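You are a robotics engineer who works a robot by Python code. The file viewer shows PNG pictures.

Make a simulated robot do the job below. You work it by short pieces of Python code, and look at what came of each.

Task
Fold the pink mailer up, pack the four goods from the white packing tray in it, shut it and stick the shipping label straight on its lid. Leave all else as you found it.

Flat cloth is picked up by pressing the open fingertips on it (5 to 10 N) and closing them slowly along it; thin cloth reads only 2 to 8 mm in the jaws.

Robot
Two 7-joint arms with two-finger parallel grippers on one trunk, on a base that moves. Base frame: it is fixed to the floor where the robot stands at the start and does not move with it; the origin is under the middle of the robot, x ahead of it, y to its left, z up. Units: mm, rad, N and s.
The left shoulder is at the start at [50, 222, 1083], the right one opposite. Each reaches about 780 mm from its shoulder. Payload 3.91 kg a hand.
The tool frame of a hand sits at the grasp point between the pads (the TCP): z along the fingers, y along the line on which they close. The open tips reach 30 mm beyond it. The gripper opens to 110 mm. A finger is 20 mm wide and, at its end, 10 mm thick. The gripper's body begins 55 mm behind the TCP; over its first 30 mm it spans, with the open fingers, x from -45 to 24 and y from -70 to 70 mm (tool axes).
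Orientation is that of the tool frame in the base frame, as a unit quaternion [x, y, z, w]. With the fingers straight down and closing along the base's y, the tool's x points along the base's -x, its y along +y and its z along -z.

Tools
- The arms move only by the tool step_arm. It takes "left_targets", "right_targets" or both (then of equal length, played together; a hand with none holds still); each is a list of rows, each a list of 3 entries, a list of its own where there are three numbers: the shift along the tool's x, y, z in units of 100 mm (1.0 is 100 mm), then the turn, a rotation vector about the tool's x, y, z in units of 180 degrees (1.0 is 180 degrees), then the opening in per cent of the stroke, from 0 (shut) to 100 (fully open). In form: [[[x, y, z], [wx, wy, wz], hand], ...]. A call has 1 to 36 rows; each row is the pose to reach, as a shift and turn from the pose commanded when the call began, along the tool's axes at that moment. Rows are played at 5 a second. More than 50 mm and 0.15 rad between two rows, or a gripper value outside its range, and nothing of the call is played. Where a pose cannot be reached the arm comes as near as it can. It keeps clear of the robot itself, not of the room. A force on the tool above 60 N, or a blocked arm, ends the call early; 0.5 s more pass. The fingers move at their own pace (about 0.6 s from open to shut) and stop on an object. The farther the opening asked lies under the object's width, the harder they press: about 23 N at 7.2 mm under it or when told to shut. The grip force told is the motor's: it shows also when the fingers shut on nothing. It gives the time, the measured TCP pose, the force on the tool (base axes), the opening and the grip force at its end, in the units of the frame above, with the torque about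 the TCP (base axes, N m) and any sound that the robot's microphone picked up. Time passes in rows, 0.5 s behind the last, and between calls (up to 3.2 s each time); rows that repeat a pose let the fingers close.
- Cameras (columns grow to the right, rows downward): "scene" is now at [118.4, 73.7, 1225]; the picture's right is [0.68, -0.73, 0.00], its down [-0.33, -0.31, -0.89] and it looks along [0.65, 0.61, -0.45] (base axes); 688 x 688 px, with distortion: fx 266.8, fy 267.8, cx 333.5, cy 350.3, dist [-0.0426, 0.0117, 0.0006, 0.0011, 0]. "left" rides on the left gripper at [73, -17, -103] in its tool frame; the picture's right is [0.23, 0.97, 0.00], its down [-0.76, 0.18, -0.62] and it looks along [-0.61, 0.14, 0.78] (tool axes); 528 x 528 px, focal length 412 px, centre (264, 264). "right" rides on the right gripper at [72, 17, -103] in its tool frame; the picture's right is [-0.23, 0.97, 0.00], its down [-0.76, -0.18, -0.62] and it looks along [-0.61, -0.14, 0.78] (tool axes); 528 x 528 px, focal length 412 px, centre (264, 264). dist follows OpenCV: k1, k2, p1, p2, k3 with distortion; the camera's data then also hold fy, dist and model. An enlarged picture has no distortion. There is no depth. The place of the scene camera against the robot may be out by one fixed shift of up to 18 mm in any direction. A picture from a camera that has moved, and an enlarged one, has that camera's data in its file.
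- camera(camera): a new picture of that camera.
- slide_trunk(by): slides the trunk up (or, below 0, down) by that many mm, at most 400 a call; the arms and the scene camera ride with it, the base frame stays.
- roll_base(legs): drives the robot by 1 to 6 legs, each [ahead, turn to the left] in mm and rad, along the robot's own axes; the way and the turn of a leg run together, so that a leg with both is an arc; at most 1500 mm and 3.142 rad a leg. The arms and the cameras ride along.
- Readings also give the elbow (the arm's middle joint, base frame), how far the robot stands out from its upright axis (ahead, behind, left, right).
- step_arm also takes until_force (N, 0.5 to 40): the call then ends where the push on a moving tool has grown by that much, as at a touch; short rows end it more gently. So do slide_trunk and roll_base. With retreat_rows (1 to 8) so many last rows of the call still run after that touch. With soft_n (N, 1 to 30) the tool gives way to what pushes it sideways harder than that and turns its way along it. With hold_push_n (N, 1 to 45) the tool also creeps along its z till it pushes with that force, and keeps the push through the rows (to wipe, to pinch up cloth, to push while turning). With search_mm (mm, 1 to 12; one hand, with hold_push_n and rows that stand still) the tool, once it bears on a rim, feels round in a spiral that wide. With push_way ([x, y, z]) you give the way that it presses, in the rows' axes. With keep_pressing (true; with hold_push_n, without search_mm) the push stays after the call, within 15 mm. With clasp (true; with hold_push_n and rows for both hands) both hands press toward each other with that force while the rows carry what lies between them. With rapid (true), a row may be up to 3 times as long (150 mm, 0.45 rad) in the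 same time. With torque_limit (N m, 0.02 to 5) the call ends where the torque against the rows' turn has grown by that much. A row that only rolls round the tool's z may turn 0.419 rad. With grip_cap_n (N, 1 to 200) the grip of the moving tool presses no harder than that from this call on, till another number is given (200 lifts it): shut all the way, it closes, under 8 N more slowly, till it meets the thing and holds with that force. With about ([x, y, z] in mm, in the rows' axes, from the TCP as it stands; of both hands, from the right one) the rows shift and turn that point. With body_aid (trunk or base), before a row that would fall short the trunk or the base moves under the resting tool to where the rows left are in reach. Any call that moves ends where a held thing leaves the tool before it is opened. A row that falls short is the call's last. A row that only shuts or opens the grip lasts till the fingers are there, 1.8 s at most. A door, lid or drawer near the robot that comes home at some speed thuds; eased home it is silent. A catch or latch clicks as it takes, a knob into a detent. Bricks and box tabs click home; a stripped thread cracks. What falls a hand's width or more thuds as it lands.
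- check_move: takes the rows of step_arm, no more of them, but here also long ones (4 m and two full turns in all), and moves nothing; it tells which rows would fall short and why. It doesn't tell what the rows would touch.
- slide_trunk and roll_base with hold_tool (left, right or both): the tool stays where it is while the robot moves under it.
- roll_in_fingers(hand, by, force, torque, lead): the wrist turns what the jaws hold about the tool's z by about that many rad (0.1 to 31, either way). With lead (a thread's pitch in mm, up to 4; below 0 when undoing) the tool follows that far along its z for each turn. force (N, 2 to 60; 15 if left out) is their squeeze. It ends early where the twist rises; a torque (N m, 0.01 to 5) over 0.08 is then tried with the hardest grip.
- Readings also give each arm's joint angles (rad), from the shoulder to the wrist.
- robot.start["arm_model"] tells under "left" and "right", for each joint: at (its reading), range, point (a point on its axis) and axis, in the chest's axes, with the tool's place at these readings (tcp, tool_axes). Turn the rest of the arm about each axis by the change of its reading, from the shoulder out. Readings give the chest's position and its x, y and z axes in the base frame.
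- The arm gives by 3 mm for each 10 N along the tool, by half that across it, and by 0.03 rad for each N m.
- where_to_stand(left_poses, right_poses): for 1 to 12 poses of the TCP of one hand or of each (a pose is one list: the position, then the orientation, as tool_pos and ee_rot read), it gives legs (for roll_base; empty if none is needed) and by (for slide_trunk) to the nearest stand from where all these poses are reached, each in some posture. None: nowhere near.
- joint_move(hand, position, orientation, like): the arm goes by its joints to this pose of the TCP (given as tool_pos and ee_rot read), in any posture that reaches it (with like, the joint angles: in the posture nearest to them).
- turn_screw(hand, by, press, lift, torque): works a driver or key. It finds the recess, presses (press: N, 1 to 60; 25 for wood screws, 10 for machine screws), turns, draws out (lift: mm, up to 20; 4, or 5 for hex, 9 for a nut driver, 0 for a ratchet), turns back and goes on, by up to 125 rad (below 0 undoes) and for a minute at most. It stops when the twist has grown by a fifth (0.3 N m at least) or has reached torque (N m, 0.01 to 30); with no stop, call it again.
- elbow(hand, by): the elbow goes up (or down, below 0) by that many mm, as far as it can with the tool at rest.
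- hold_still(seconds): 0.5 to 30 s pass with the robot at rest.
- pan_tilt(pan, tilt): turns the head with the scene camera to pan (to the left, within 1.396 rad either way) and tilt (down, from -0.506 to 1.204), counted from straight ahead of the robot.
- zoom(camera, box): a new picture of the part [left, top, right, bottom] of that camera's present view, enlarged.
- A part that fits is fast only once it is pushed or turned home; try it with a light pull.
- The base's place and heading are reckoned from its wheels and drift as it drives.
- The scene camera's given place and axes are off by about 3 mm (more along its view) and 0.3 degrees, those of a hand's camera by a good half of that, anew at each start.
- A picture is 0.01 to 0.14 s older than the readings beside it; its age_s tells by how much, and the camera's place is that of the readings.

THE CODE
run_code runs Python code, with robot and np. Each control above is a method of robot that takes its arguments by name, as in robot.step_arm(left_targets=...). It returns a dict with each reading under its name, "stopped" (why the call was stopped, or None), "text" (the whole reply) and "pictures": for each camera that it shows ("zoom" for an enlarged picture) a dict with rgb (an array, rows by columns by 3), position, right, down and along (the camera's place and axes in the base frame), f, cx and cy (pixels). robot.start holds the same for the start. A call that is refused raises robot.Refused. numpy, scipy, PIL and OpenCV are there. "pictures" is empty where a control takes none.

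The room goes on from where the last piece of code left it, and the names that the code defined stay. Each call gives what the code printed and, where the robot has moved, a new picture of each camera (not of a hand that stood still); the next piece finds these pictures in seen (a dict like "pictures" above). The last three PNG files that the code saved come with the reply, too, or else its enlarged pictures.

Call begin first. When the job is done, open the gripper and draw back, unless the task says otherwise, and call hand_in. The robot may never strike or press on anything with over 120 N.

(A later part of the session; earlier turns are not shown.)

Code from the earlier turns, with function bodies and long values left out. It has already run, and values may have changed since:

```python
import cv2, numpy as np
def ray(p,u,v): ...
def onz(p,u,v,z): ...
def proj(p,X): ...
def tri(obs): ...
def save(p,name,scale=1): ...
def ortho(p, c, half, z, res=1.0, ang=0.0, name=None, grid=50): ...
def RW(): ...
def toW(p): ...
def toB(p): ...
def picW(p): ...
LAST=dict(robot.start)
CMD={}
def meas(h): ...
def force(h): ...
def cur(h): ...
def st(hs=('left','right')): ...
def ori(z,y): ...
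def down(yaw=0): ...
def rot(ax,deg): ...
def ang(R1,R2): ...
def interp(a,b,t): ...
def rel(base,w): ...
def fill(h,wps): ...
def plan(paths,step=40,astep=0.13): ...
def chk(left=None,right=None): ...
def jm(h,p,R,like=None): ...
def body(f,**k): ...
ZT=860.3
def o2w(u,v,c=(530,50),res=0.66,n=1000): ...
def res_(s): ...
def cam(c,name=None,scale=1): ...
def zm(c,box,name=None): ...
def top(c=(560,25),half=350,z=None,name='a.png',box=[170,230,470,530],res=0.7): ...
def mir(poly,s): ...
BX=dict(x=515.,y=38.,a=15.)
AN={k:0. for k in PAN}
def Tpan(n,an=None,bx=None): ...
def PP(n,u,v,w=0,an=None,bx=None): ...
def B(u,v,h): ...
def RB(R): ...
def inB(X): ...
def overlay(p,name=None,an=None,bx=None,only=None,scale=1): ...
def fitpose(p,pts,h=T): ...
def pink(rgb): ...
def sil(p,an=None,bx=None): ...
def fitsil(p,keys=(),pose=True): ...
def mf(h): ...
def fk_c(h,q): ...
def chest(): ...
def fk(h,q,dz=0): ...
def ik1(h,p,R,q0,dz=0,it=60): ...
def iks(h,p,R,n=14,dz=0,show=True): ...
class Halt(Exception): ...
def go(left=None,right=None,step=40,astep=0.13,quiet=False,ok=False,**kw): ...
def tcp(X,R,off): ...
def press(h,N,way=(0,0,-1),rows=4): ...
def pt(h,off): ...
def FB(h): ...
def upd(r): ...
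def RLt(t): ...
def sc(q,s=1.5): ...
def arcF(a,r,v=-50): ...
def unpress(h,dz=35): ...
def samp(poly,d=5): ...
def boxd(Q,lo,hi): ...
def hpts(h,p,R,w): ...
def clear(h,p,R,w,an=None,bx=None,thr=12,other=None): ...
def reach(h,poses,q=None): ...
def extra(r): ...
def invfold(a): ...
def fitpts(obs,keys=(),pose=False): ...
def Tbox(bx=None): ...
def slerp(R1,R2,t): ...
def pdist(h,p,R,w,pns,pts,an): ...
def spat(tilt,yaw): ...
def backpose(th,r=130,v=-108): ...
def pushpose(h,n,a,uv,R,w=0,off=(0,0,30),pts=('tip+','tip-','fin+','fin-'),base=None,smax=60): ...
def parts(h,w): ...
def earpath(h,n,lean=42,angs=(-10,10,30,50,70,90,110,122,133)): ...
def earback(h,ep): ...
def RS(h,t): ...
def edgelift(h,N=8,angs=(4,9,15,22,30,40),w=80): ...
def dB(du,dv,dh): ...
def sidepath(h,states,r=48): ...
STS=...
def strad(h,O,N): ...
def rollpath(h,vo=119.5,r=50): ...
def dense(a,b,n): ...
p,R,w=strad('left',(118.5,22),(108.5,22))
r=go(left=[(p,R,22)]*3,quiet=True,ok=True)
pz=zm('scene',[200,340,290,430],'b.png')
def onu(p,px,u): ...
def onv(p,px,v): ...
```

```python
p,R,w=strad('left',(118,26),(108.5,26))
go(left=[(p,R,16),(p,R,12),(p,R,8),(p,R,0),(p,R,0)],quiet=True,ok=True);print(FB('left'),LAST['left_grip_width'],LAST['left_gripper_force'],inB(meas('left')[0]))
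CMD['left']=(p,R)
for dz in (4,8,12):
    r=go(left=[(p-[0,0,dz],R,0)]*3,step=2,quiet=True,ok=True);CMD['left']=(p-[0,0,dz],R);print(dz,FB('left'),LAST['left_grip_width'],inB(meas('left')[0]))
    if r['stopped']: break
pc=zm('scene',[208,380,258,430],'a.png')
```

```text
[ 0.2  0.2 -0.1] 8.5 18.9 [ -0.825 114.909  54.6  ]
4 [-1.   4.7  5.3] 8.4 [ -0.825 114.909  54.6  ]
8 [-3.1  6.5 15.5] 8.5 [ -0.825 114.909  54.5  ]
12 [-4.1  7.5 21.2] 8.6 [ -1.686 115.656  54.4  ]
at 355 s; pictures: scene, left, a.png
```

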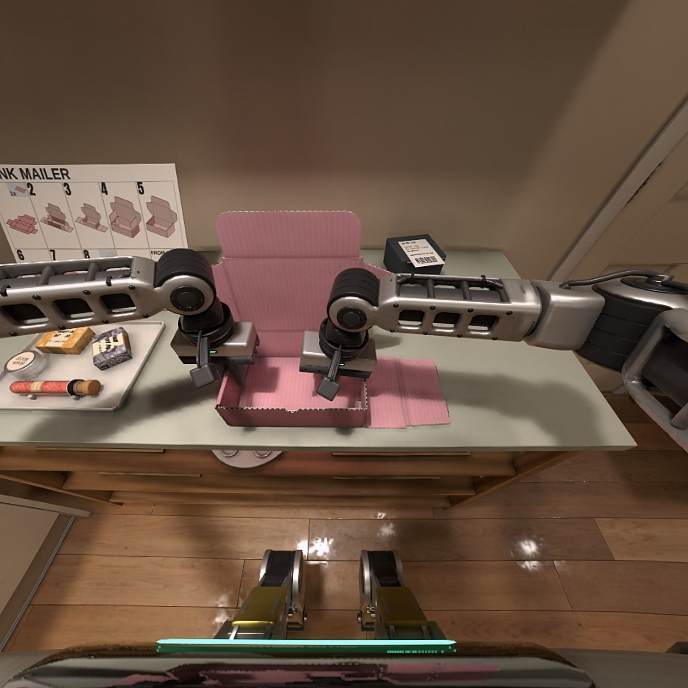

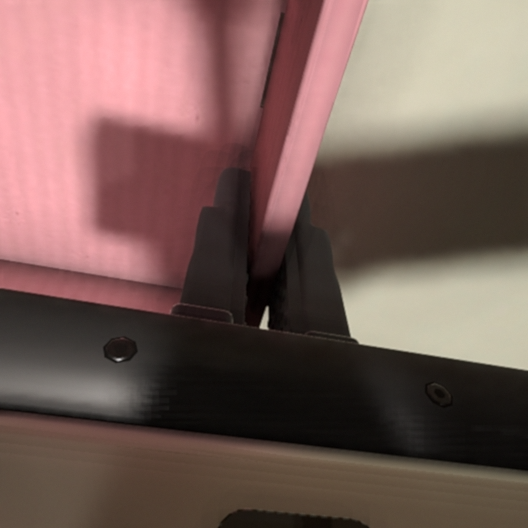

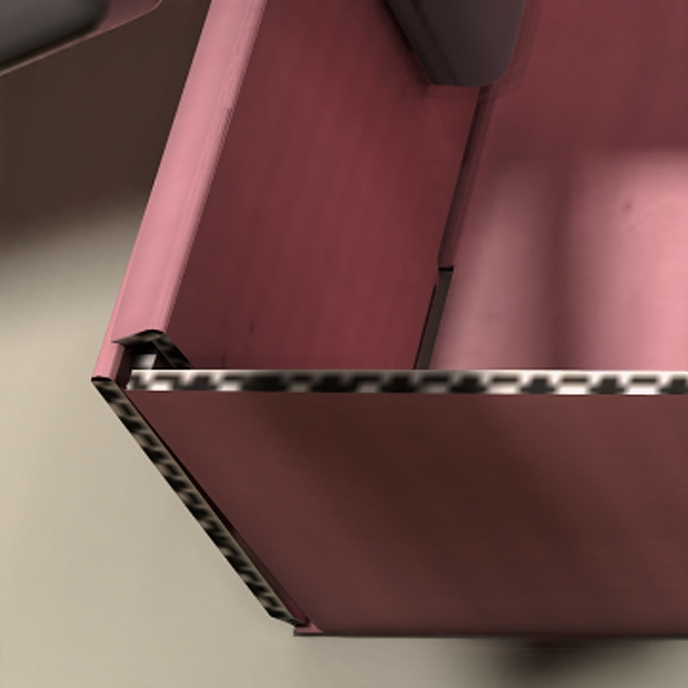

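```python
for dz in (16,20,23):
    q=p+dB(-1,2,-dz)
    r=go(left=[(q,R,0)]*3,step=2,quiet=True,ok=True);CMD['left']=(q,R);print(dz,FB('left'),LAST['left_grip_width'],inB(meas('left')[0]))
    if r['stopped'] or 'click' in r['text'] or FB('left')[2]>42: break
pc=zm('scene',[208,380,258,430],'a.png')
```

```text
16 [-2.8  5.2 22.1] 8.5 [  0.39  114.436  51.7  ]
20 [-0.9  5.4 22.2] 8.7 [  1.141 115.074  47.   ]
23 [-1.2  3.2 22.4] 8.7 [  0.434 114.526  43.8  ]
at 358 s; pictures: scene, left, a.png
```

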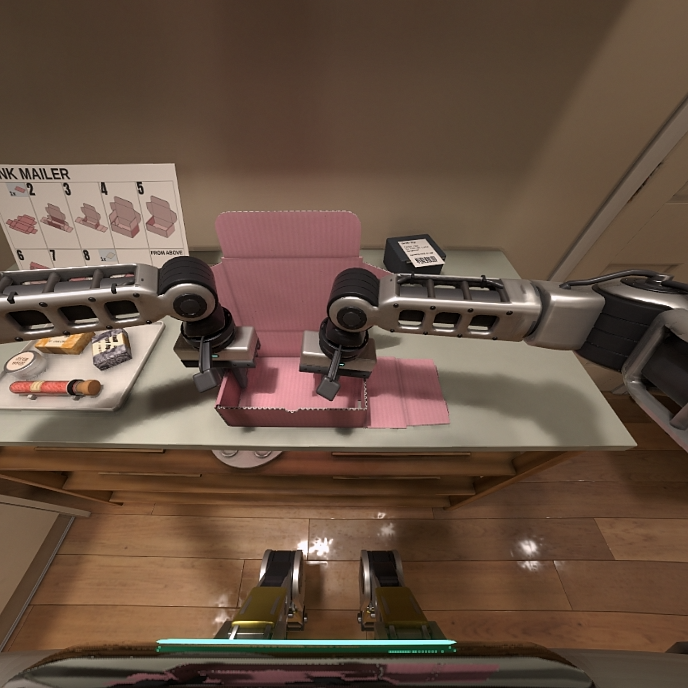

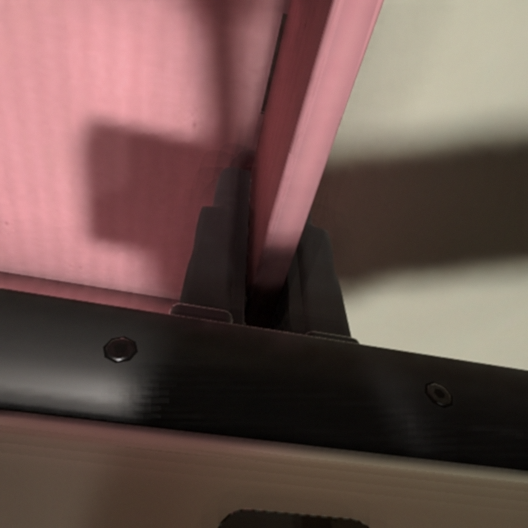

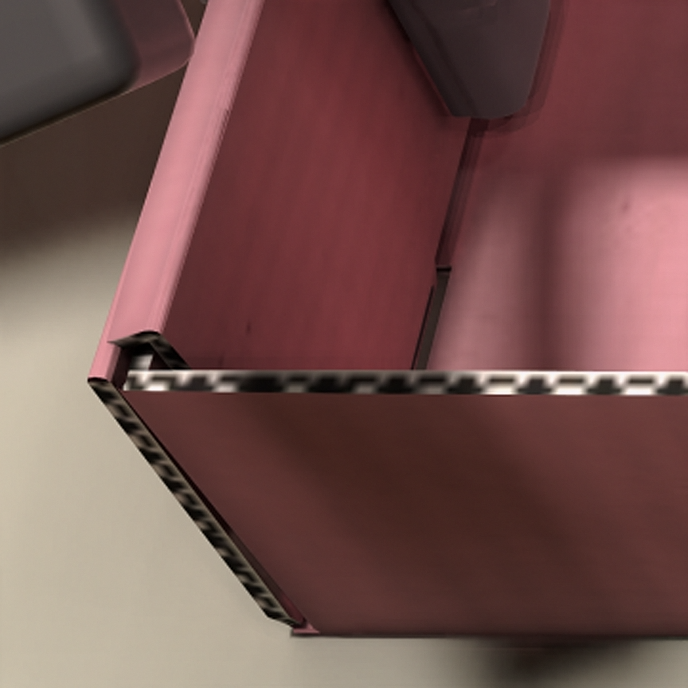

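```python
go(left=[(p+dB(0,1,-8),R,0),(p+dB(0,1,-8),R,15),(p+dB(0,1,-8),R,15)],ok=True);CMD.pop('left',None)
AN.update(SL=90,TL=60,IL=120)
def lockposes(sg,lean=32,ug=-18,up=36,l2=12):
    hs,hp=('left','right') if sg==1 else ('right','left')
    Rs=RB(rot('y',-lean)@down(0));ps=tcp(B(ug,sg*113,22),Rs,(0,0,30))
    Rp=RB(rot('x',sg*l2)@down(0));pp=tcp(B(up,sg*111,77),Rp,(0,0,30))
    return hs,ps,Rs,hp,pp,Rp
for lean,ug,up in ((32,-18,36),(38,-12,34),(28,-25,36)):
    hs,ps,Rs,hp,pp,Rp=lockposes(1,lean,ug,up)
    print(lean,[c for c in clear(hs,ps,Rs,10,thr=8) if c[2] not in('SL','TL','IL','eFL','eBL')],clear(hp,pp,Rp,0,thr=8,other=(ps,Rs,10)))
reach(hs,[(ps,Rs)]);reach(hp,[(pp,Rp)]);
```

```text
left p [441.4 169.5 909.4] z [-0.01 -0.   -1.  ] y [ 0.01  1.   -0.  ] F [ 1.  -1.2 -0.4] w 15.2 gf 0.7 elb [ 322.  426. 1148.]
32 [] [(-1.2, 'tip-', 'IL'), (-1.2, 'tip-', 'TL'), (-0.6, 'tip+', 'IL'), (-0.6, 'tip+', 'TL'), (0.0, 'cam', 'other.wrist'), (3.2, 'tip+', 'SL'), (3.8, 'box', 'lid'), (4.3, 'tip+', 'eBL'), (4.4, 'box', 'dL'), (4.8, 'tip-', 'SL'), (4.8, 'tip-', 'eBL')]
38 [(4.5, 'body', 'F'), (5.4, 'fin-', 'F'), (7.4, 'fin+', 'F')] [(-1.2, 'tip-', 'IL'), (-1.2, 'tip-', 'TL'), (-0.6, 'tip+', 'IL'), (-0.6, 'tip+', 'TL'), (3.2, 'tip+', 'SL'), (4.3, 'tip+', 'eBL'), (4.8, 'tip-', 'SL'), (4.8, 'tip-', 'eBL'), (5.8, 'box', 'lid'), (6.4, 'box', 'dL'), (11.6, 'cam', 'other.wrist')]
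28 [(7.4, 'fin-', 'F')] [(-5.9, 'cam', 'other.wrist'), (-1.2, 'tip-', 'IL'), (-1.2, 'tip-', 'TL'), (-0.6, 'tip+', 'IL'), (-0.6, 'tip+', 'TL'), (3.2, 'tip+', 'SL'), (3.8, 'box', 'lid'), (4.3, 'tip+', 'eBL'), (4.4, 'box', 'dL'), (4.8, 'tip-', 'SL'), (4.8, 'tip-', 'eBL'), (15.8, 'cam', 'other.box')]
    left [404. 170. 909.] err 0.0 mg 0.11 [ 1.03  0.94 -1.57  2.4   0.55 -1.47  1.51] [ 269.  454. 1104.]
    right [479. 161. 967.] err 0.0 mg 0.25 [ 1.41 -0.15 -1.53  1.19  1.45 -1.37  1.34] [ 392. -154. 1156.]
at 359 s; pictures: scene, left
```

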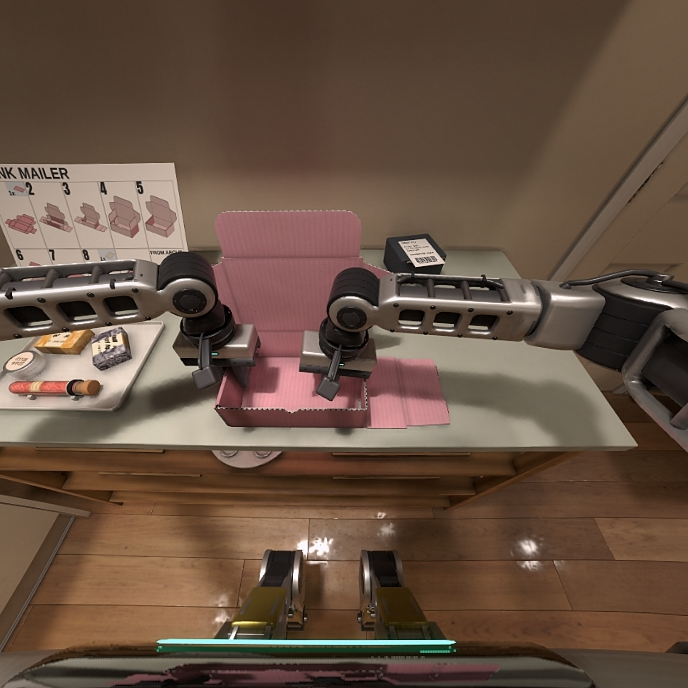

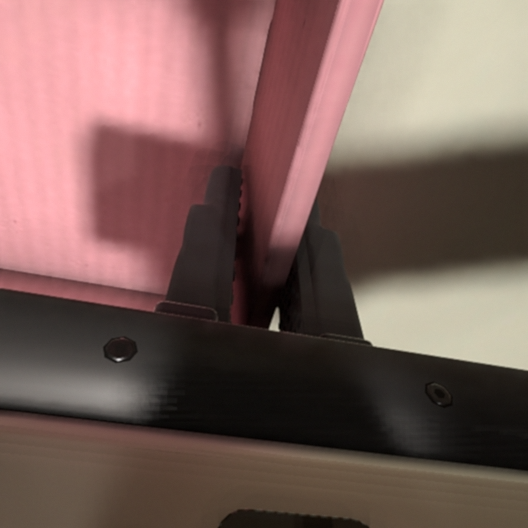

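```python
def lockposes(sg,lean=32,ug=-18,up=36,l2=12,yw=0,l3=0,hg=22):
    hs,hp=('left','right') if sg==1 else ('right','left')
    Rs=RB(rot('y',-lean)@down(0));ps=tcp(B(ug,sg*113,hg),Rs,(0,0,30))
    Rp=RB(rot('y',-l3)@rot('x',sg*l2)@down(sg*yw));pp=tcp(B(up,sg*111,77),Rp,(0,0,30))
    return hs,ps,Rs,hp,pp,Rp
res=[]
for lean,ug,hg in ((30,-24,25),(35,-20,28),(40,-18,32)):
  for up in (18,28,36):
    for l2 in (10,18):
      for yw in (0,15,30):
        hs,ps,Rs,hp,pp,Rp=lockposes(1,lean,ug,up,l2,yw,0,hg)
        c2=[c for c in clear(hp,pp,Rp,0,thr=25,other=(ps,Rs,10)) if not(c[1][:3] in('tip','fin') and c[2] in('SL','TL','IL','eFL','eBL'))]
        res.append((min([c[0]-(8 if 'other' in c[2] else 0) for c in c2]+[25]),lean,ug,hg,up,l2,yw,c2[:3]))
res.sort(key=lambda x:-x[0])
for x in res[:8]: print(x)
for lean,ug,hg in ((30,-24,25),(35,-20,28),(40,-18,32)):
    hs,ps,Rs,hp,pp,Rp=lockposes(1,lean,ug,hg=hg);print([c for c in clear(hs,ps,Rs,10,thr=10) if c[2] not in('SL','TL','IL','eFL','eBL')]);reach(hs,[(ps,Rs)])
```

```text
(3.8000000000000007, 40, -18, 32, 28, 10, 0, [(11.8, 'box', 'lid'), (11.8, 'cam', 'other.wrist'), (12.4, 'box', 'dL')])
(3.8, 40, -18, 32, 36, 10, 0, [(3.8, 'box', 'lid'), (4.4, 'box', 'dL'), (9.4, 'box', 'tuck')])
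(3.2, 40, -18, 32, 36, 18, 0, [(3.2, 'box', 'lid'), (4.7, 'box', 'dL'), (9.4, 'box', 'tuck')])
(1.5999999999999996, 40, -18, 32, 18, 18, 30, [(9.6, 'cam', 'other.wrist'), (10.3, 'body', 'lid'), (13.2, 'box', 'lid')])
(1.1999999999999993, 40, -18, 32, 28, 18, 0, [(9.2, 'cam', 'other.wrist'), (11.1, 'box', 'lid'), (12.6, 'box', 'dL')])
(0.8, 35, -20, 28, 28, 18, 30, [(0.8, 'body', 'lid'), (3.3, 'box', 'lid'), (4.1, 'body2', 'lid')])
(0.8, 40, -18, 32, 28, 18, 30, [(0.8, 'body', 'lid'), (3.3, 'box', 'lid'), (4.1, 'body2', 'lid')])
(0.5999999999999996, 40, -18, 32, 28, 10, 15, [(6.3, 'box', 'lid'), (8.6, 'cam', 'other.wrist'), (11.3, 'box', 'tuck')])
[(7.4, 'fin-', 'F'), (9.0, 'fin+', 'F')]
    left [404. 170. 911.] err 0.0 mg 0.10 [ 1.01  0.95 -1.57  2.42  0.5  -1.48  1.52] [ 267.  455. 1101.]
[(6.4, 'fin-', 'F'), (8.2, 'fin+', 'F')]
    left [405. 170. 913.] err 0.0 mg 0.07 [ 0.94  0.95 -1.55  2.44  0.35 -1.49  1.52] [ 259.  456. 1091.]
[(4.5, 'fin-', 'F'), (6.7, 'fin+', 'F')]
    left [405. 170. 915.] err 0.0 mg 0.05 [ 0.86  0.96 -1.53  2.46  0.2  -1.51  1.53] [ 249.  457. 1080.]
at 359 s; pictures: none, as the robot has not moved
```

```python
def palm(h,th,lean=33,u=35,vc=112.8):
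    sg=1 if h=='left' else -1;R=RB(rot('y',-lean)@down(0));return tcp(B(u,sg*vc,th),R,(0,0,30)),R
oth=(*meas('right'),0)
for th in (30,16): print(clear('left',*palm('left',th),10,thr=10,other=oth))
reach('left',[palm('left',16)])
go(left=[(*palm('left',30,0,5,113.5),15),(*palm('left',30,33,35,113.5),15)],step=6,astep=0.06,ok=True)
p,R=palm('left',28)
go(left=[(p,R,9)]*3,ok=True)
```

```text
[(0.4, 'fin+', 'eBL'), (0.5, 'fin+', 'SL'), (0.5, 'fin+', 'TL'), (0.5, 'tip+', 'SL'), (0.9, 'tip+', 'eBL'), (1.3, 'fin-', 'IL'), (1.3, 'fin-', 'TL'), (1.3, 'tip-', 'IL'), (5.2, 'tip-', 'eBL'), (6.0, 'fin-', 'eBL'), (6.1, 'fin+', 'IL'), (6.1, 'tip+', 'IL'), (6.9, 'fin-', 'SL'), (6.9, 'tip-', 'SL'), (7.9, 'fin+', 'eFL'), (8.9, 'fin-', 'eFL')]
[(-2.6, 'body', 'TL'), (-2.4, 'body', 'IL'), (0.1, 'body', 'SL'), (0.4, 'fin+', 'eBL'), (0.5, 'fin+', 'SL'), (0.5, 'fin+', 'TL'), (0.5, 'tip+', 'SL'), (0.9, 'tip+', 'eBL'), (1.3, 'fin-', 'IL'), (1.3, 'fin-', 'TL'), (1.3, 'tip-', 'IL'), (2.9, 'fin+', 'eFL'), (3.7, 'body', 'eFL'), (4.6, 'fin-', 'eFL'), (5.2, 'tip-', 'eBL'), (6.0, 'fin-', 'eBL'), (6.1, 'fin+', 'IL'), (6.1, 'tip+', 'IL'), (6.3, 'tip-', 'base'), (6.5, 'tip+', 'base'), (6.9, 'fin-', 'SL'), (6.9, 'tip-', 'SL'), (8.0, 'cam', 'IL'), (8.0, 'cam', 'TL'), (8.6, 'cam', 'SL'), (8.7, 'cam', 'F')]
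    left [461. 169. 901.] err 0.0 mg 0.29 [ 1.02  0.9  -1.52  2.23  0.49 -1.37  1.43] [ 278.  445. 1097.]
left p [461.5 170.4 914.4] z [ 0.55 -0.   -0.84] y [0. 1. 0.] F [-0.2 -0.6  1. ] w 15.2 gf 0.9 elb [ 295.  447. 1134.]
left p [460.6 171.5 913.2] z [ 0.55 -0.01 -0.84] y [ 0.01  1.   -0.  ] F [ 0.1 -0.   2.8] w 9.0 gf 7.9 elb [ 295.  447. 1134.]
at 362 s; pictures: scene, left
```

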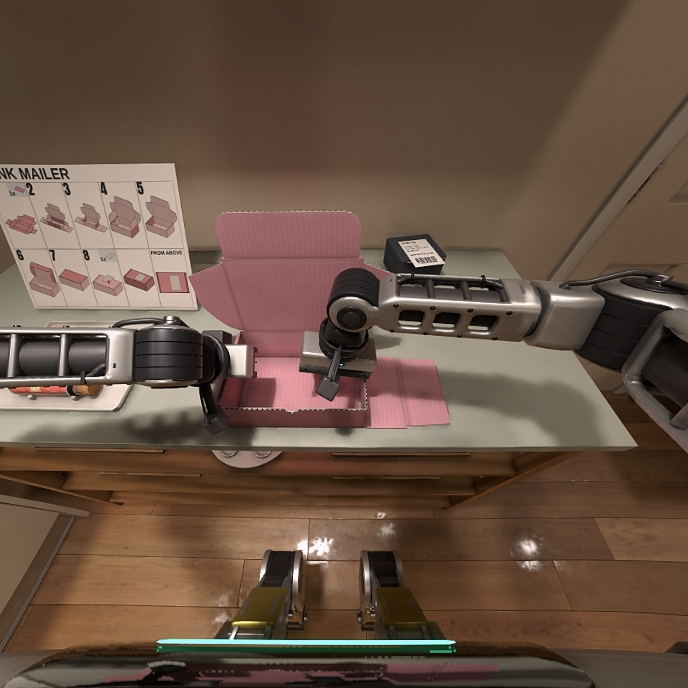

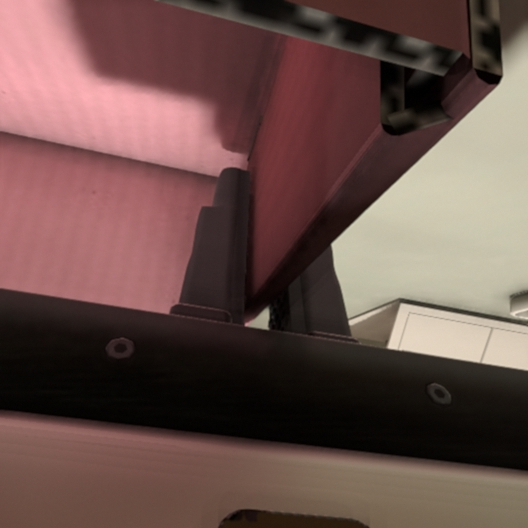

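```python
zm('left',[200,20,360,180],'a.png')
for th in (22,18,14,10,6):
    p,R=palm('left',th,vc=113.3)
    r=go(left=[(p,R,9)]*3,step=2,quiet=True,ok=True);CMD['left']=(p,R);print(th,FB('left'),LAST['left_grip_width'],LAST['left_gripper_force'],inB(pt('left',(0,0,30))))
    if r['stopped'] or 'click' in r['text'] or FB('left')[2]>36: break
zm('left',[200,20,360,180],'b.png');
```

```text
22 [-0.  -0.9  2.6] 9.5 2.1 [ 37.512 113.91   21.942]
18 [1.5 0.6 5.9] 9.5 2.3 [ 36.196 115.703  18.318]
14 [-0.2  1.4 11.5] 9.5 1.9 [ 35.028 114.697  16.245]
10 [-2.1  0.4 16.9] 9.6 2.8 [ 35.807 113.605  14.631]
6 [-1.8  3.  23.1] 10.3 4.1 [ 35.551 115.685  13.374]
at 368 s; pictures: scene, left, a.png, b.png
```

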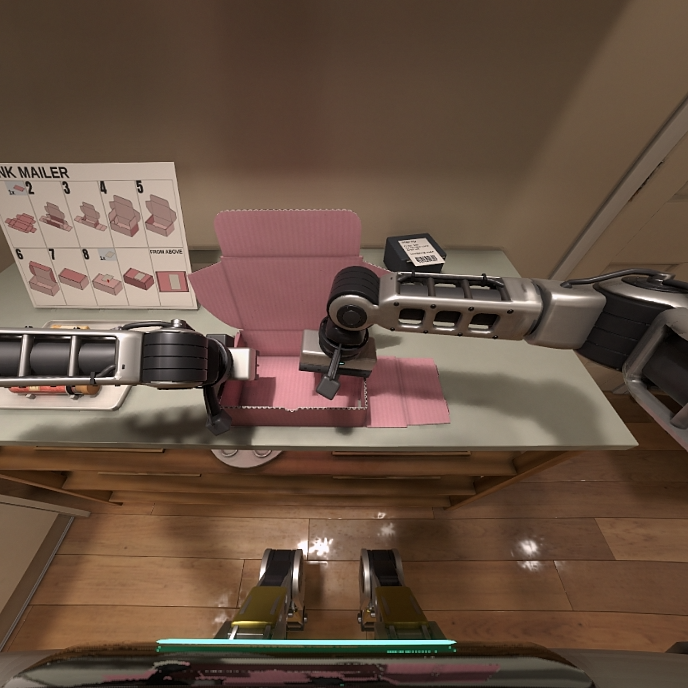

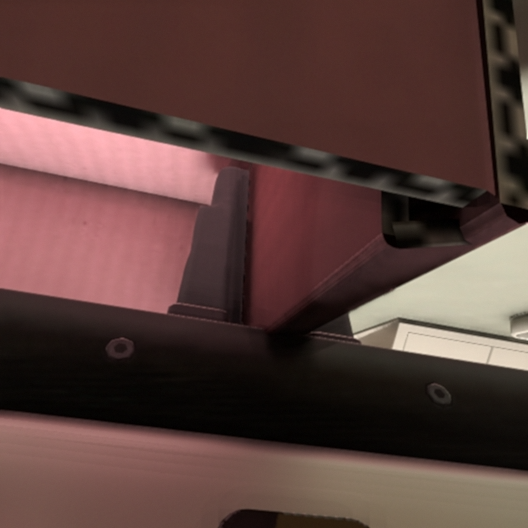

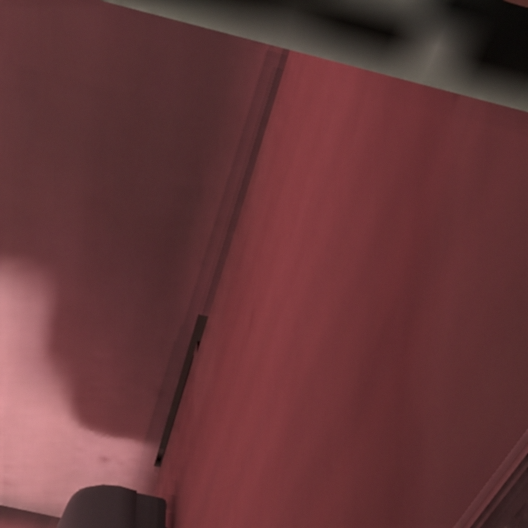

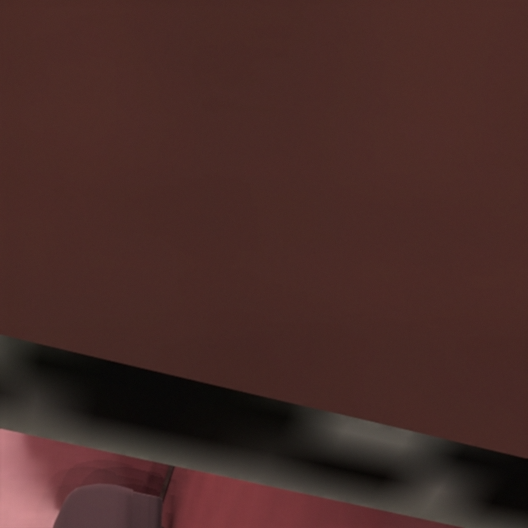

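```python
p,R=palm('left',4,vc=114.3)
r=go(left=[(p,R,5.5)]*4,step=2,quiet=True,ok=True);CMD['left']=(p,R);print(FB('left'),LAST['left_grip_width'],LAST['left_gripper_force'],inB(pt('left',(0,0,30))))
cam('right','a.png');zm('scene',[208,370,268,430],'b.png');
```

```text
>> heard: click, click
[-0.8  1.4 25.3] 9.1 15.1 [ 35.486 115.881  11.635]
at 369 s; pictures: scene, a.png, b.png
```

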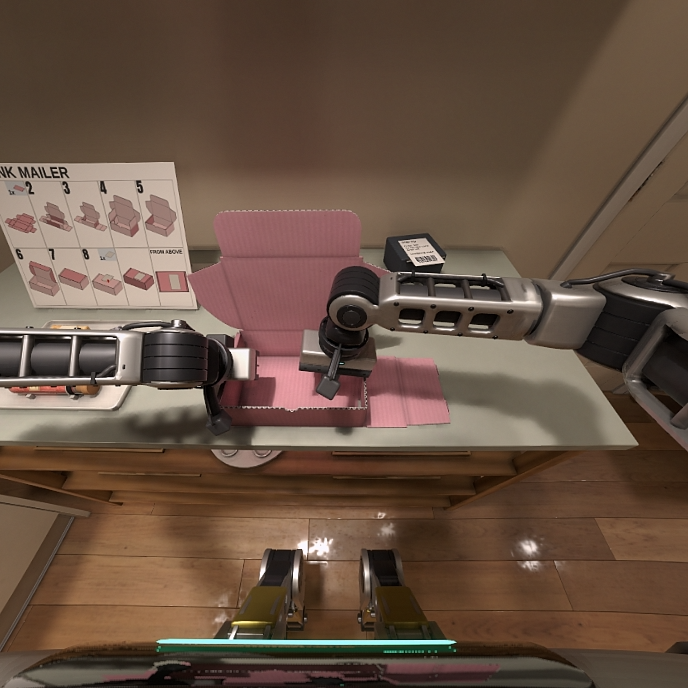

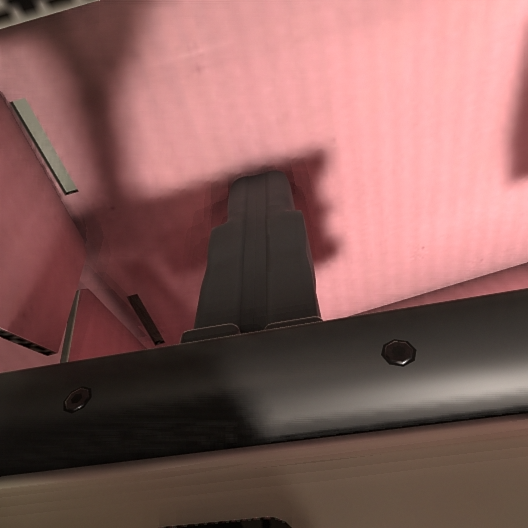

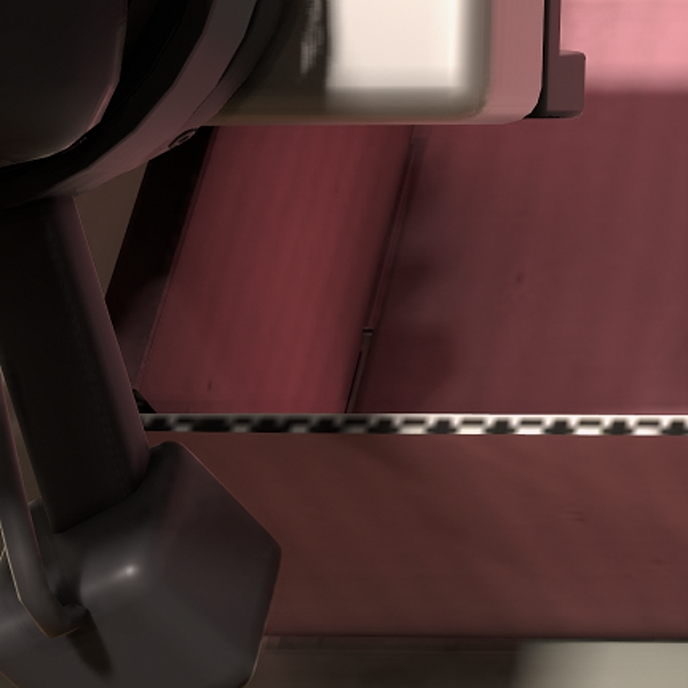

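```python
go(left=[(p,R,20)]*3,quiet=True,ok=True);CMD['left']=(p,R)
go(left=[(*palm('left',30,vc=114.3),24)],step=3,ok=True);CMD.pop('left',None)
p,R=cur('left');go(left=[(p+[0,0,80],R,24),([430,290,1040],down(0),24)])
AN.update(SL=90,TL=90,IL=90)
pz=zm('scene',[190,310,320,440],'a.png');
```

```text
left p [461.8 170.7 913.3] z [ 0.55 -0.   -0.84] y [0.01 1.   0.  ] F [-1.2 -0.1  0. ] w 24.5 gf 0.0 elb [ 295.  450. 1136.]
left p [ 429.3  292.3 1041. ] z [-0. -0. -1.] y [-0.  1. -0.] F [ 0.4 -0.3  0. ] w 24.5 gf 0.1 elb [ 230.  494. 1202.]
at 375 s; pictures: scene, left, a.png
```

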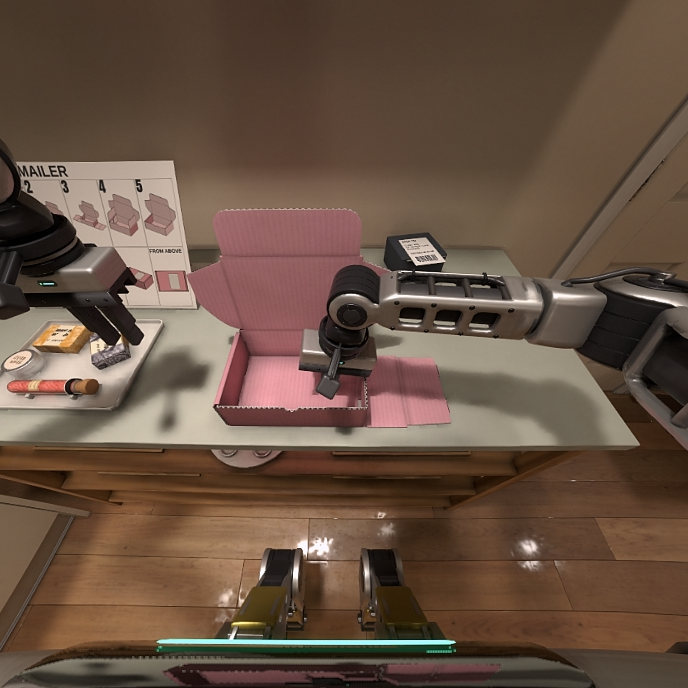

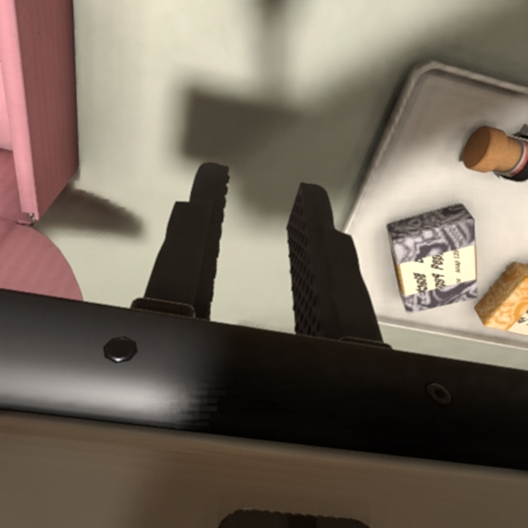

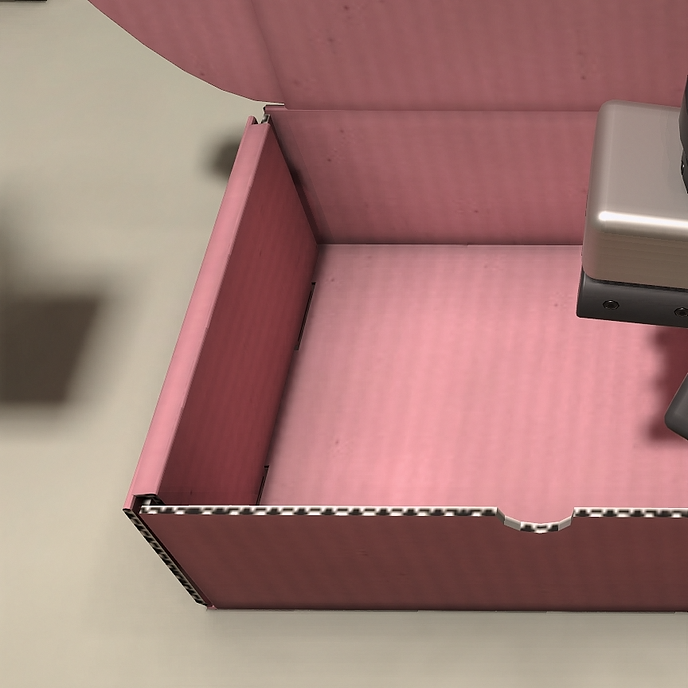

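```python
unpress('right',35);p,R=cur('right');go(right=[(p+[0,0,90],R,0),([440,-260,1030],down(0),80)])
RH4=RB(rot('x',-10)@down(0));print(clear('left',tcp(B(-5,42,5),RH4,(0,0,30)),RH4,0))
go(left=[(tcp(B(-5,150,150),RH4,(0,0,30)),RH4,0),(tcp(B(-5,45,110),RH4,(0,0,30)),RH4,0),(tcp(B(-5,42,12),RH4,(0,0,30)),RH4,0)])
press('left',25)
pz=zm('scene',[280,280,480,480]);overlay(pz,'a.png',scale=1.5);
```

```text
right p [ 440.  -261.4 1030. ] z [ 0.  0. -1.] y [0. 1. 0.] F [ 0.5 -0.   0.2] w 80.1 gf 0.1 elb [ 255. -477. 1185.]
[(-0.5, 'tip+', 'base'), (1.2, 'tip-', 'base'), (3.3, 'tip+', 'table'), (3.4, 'body', 'SL'), (3.4, 'body', 'TL'), (4.5, 'body', 'IL'), (5.0, 'tip-', 'table'), (8.3, 'body', 'eFL'), (9.8, 'body', 'eBL')]
left p [439.2 103.8 903.5] z [ 0.   -0.17 -0.99] y [ 0.    0.99 -0.17] F [ 0.4 -0.4  0. ] w 0.0 gf 16.6 elb [ 333.  403. 1137.]
left p [439.9 104.5 893.1] z [ 0.   -0.17 -0.98] y [ 0.    0.98 -0.17] F [-2.3  4.  22.6] w 0.0 gf 16.9 elb [ 339.  402. 1131.]
at 382 s; pictures: scene, right, left, a.png
```

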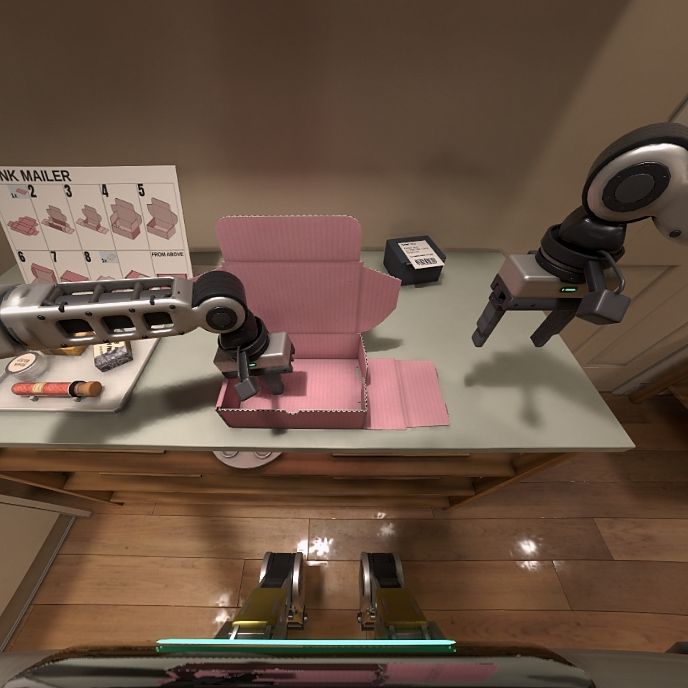

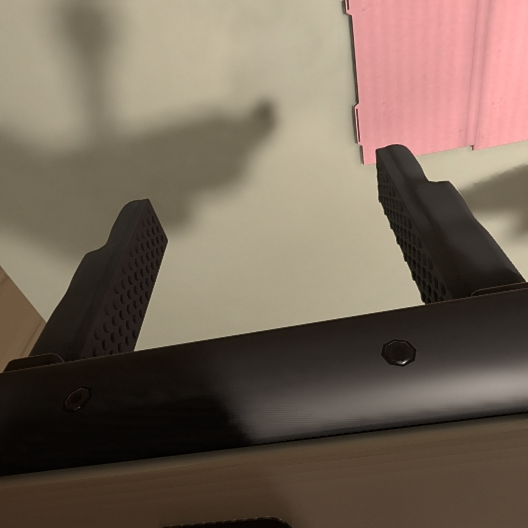

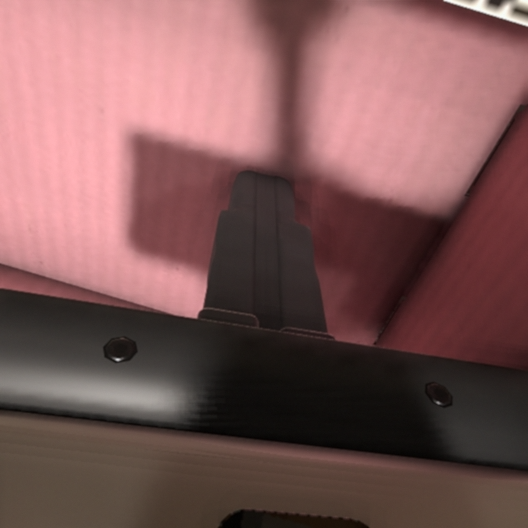

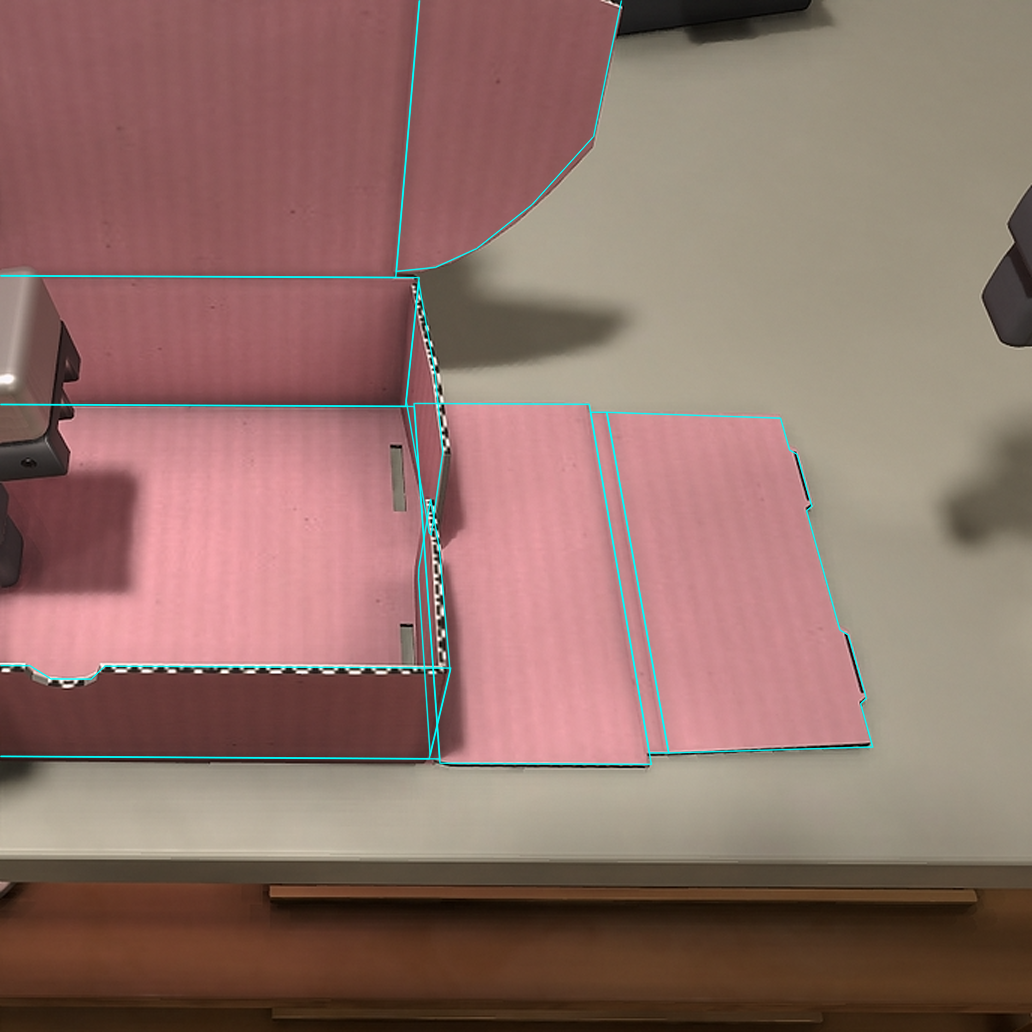

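```python
BX['y']+=0.7
edgelift('right')
```

```text
>> stopped in row 7 (right hand): the force on the tool changed by as much as was asked; the commanded pose now lies on the row's line, as far along as the tool got
table [   0.488 -272.205    1.596]
[   1.568 -267.433   -0.16 ] [ 1.2 -2.2  2.3]
edge [   1.044 -262.575    0.75 ] [-0.7 -2.   3.4]
up [   0.646 -245.679   44.559] [-0.1 -6.2  2.3]
at 391 s; pictures: scene, right
```

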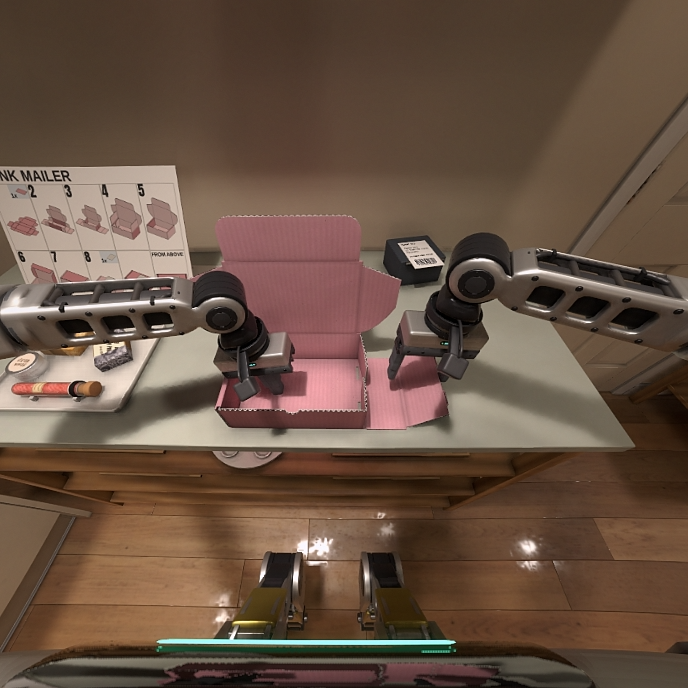

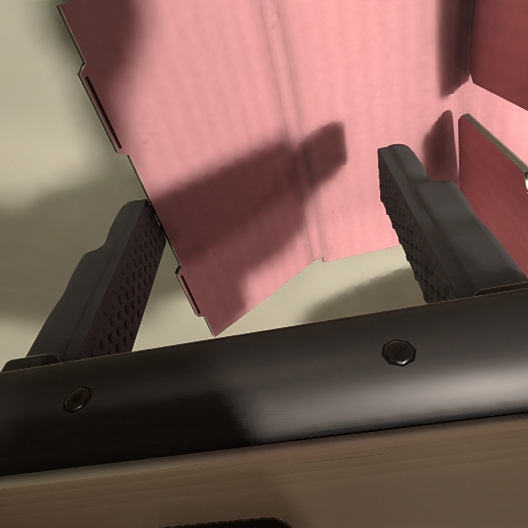

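```python
p,R=cur('right')
go(right=[(p+dB(0,-dv,dh),R,80) for dv,dh in ((-6,7),(-13,12),(-20,16),(-26,18),(-26,18))]);print(inB(pt('right',(0,-40,30))))
go(right=[(p+dB(0,-dv,dh),R,80) for dv,dh in ((-15,15),(0,12),(15,15),(25,60))],step=8)
pz=zm('scene',[280,280,480,480]);AN.update(TR=17,IR=17);overlay(pz,'a.png',scale=1.5);
sp=sidepath('right',STS);oth=(*meas('left'),0)
(_,p0,R0,an),=sidepath('right',[(0,35,47)]);print(inB(p0+R0[:,2]*30),clear('right',p0,R0,0,thr=8))
for a,p,R,an in sp: print('  ',a,inB(p+R[:,2]*30).round(0),[c for c in clear('right',p,R,0,an,thr=8,other=oth) if not(c[2]=='IR' and c[1][:3] in('tip','fin'))])
```

```text
right p [ 441.9 -123.1  955.5] z [ 0.    0.08 -1.  ] y [0.01 1.   0.08] F [-0.1 -3.   1.2] w 80.3 gf 1.2 elb [ 331. -401. 1131.]
[   1.075 -217.584   61.952]
right p [ 441.4 -174.   996.5] z [ 0.    0.09 -1.  ] y [0.01 1.   0.09] F [-1.2 -0.5  0.2] w 79.9 gf 0.1 elb [ 300. -437. 1158.]
[  -0.    -241.196   19.38 ] [(0.4, 'tip+', 'IR'), (0.9, 'fin+', 'IR')]
   (0, 40) [   0. -238.   25.] []
   (8, 48) [  -0. -229.   49.] []
   (20, 52) [   0. -211.   75.] []
   (35, 54) [  -0. -186.   97.] []
   (50, 55) [   0. -158.  112.] []
   (65, 57) [  -0. -125.  117.] []
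   (80, 60) [ -0. -91. 112.] []
   (90, 66) [ -0. -70. 102.] []
   (90, 80) [  0. -65.  92.] []
   (90, 92) [ -0. -63.  82.] []
   (90, 102) [  0. -63.  74.] []
at 395 s; pictures: scene, right, a.png
```

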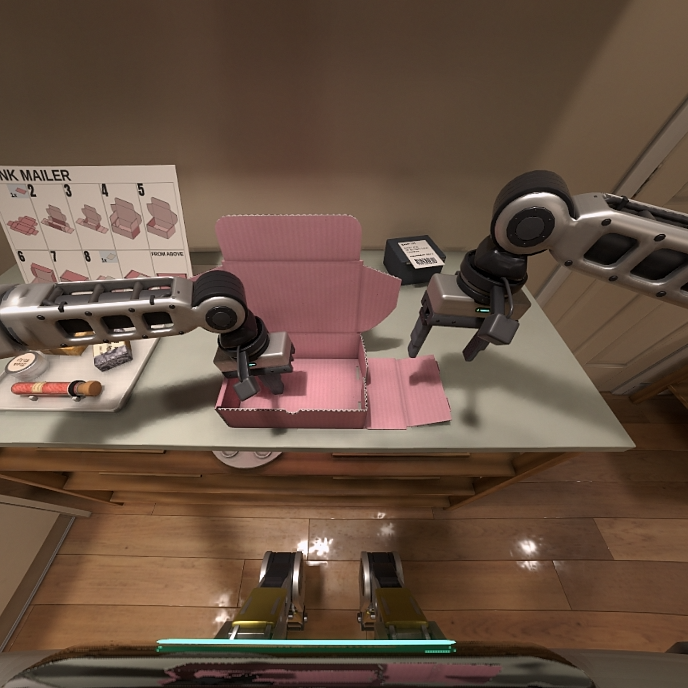

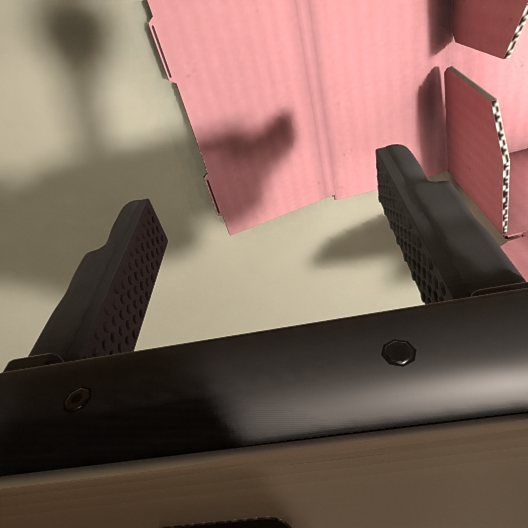

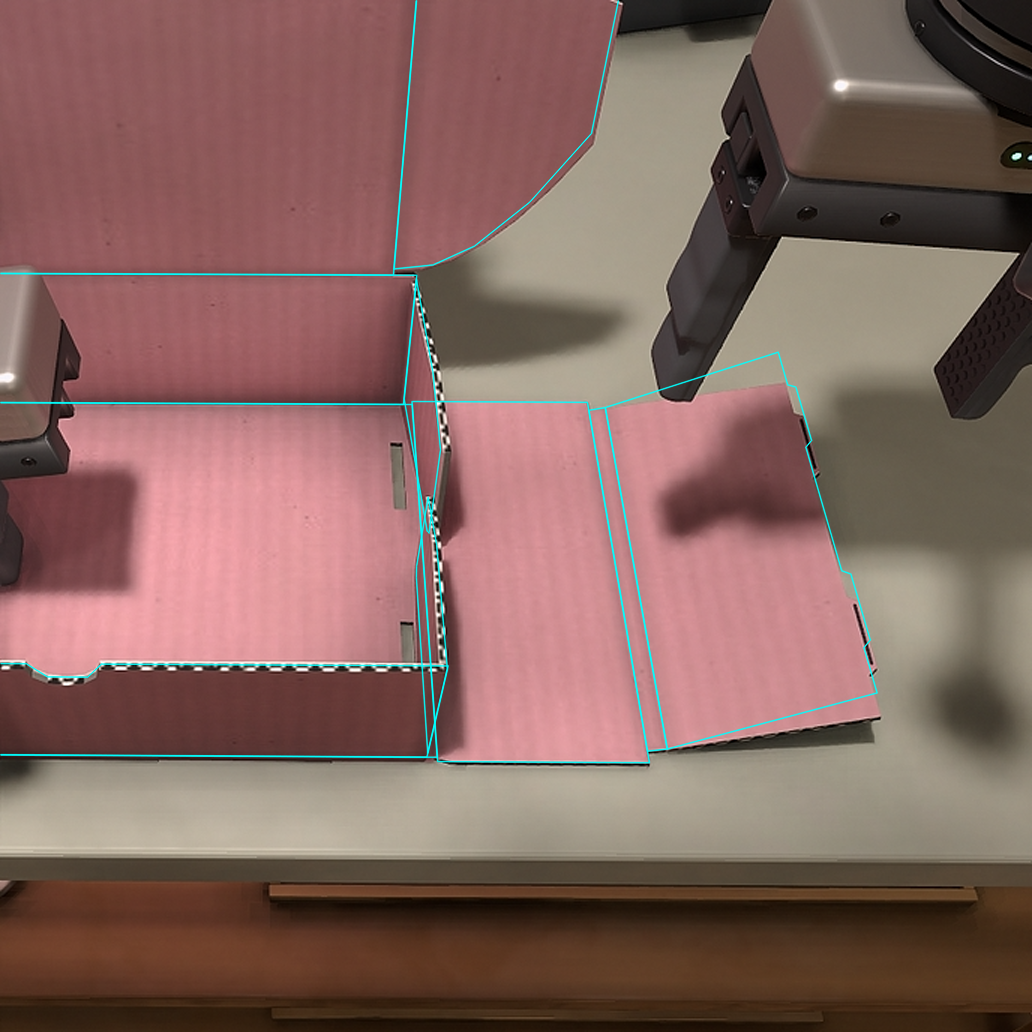

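```python
R=RS('right',45);O=(0,-55,30)
go(right=[(tcp(B(0,-285,50),R,O),R,110),(tcp(B(0,-272,11),R,O),R,110)],step=20)
go(right=[(tcp(B(0,-251,10),R,O),R,110)],step=4);print(FB('right'))
go(right=[(tcp(B(0,-(191+r*np.cos(np.radians(a))),r*np.sin(np.radians(a))),R,O),R,110) for a,r in ((20,60),(35,59),(50,58),(65,58),(75,58),(75,58))],step=5)
pz=zm('scene',[280,280,480,480]);overlay(pz,'b.png',scale=1.5);
go(right=[(tcp(B(0,v,h),R,O),R,110) for v,h in ((-230,45),(-262,40),(-290,70))],step=8)
pz=zm('scene',[280,280,480,480]);overlay(pz,'a.png',scale=1.5);
```

```text
right p [ 441.1 -196.   929.4] z [ 0.01  0.71 -0.71] y [0.   0.71 0.71] F [-0.1  0.5 -0.3] w 110.0 gf 0.0 elb [ 208. -488. 1127.]
right p [ 441.4 -173.7  929.8] z [ 0.01  0.71 -0.71] y [0.   0.71 0.71] F [-1.6 -0.3  0.1] w 110.0 gf 0.1 elb [ 216. -480. 1122.]
[-1.6 -0.3  0.1]
right p [ 441.7 -129.3  975.9] z [ 0.01  0.71 -0.71] y [0.   0.71 0.71] F [-1.4 -1.3  0.4] w 110.0 gf 0.1 elb [ 242. -471. 1126.]
right p [ 440.7 -214.2  989.2] z [ 0.01  0.71 -0.71] y [0.01 0.71 0.71] F [-0.2 -0.7  0.1] w 110.0 gf 0.0 elb [ 198. -500. 1150.]
at 407 s; pictures: scene, right, b.png, a.png
```

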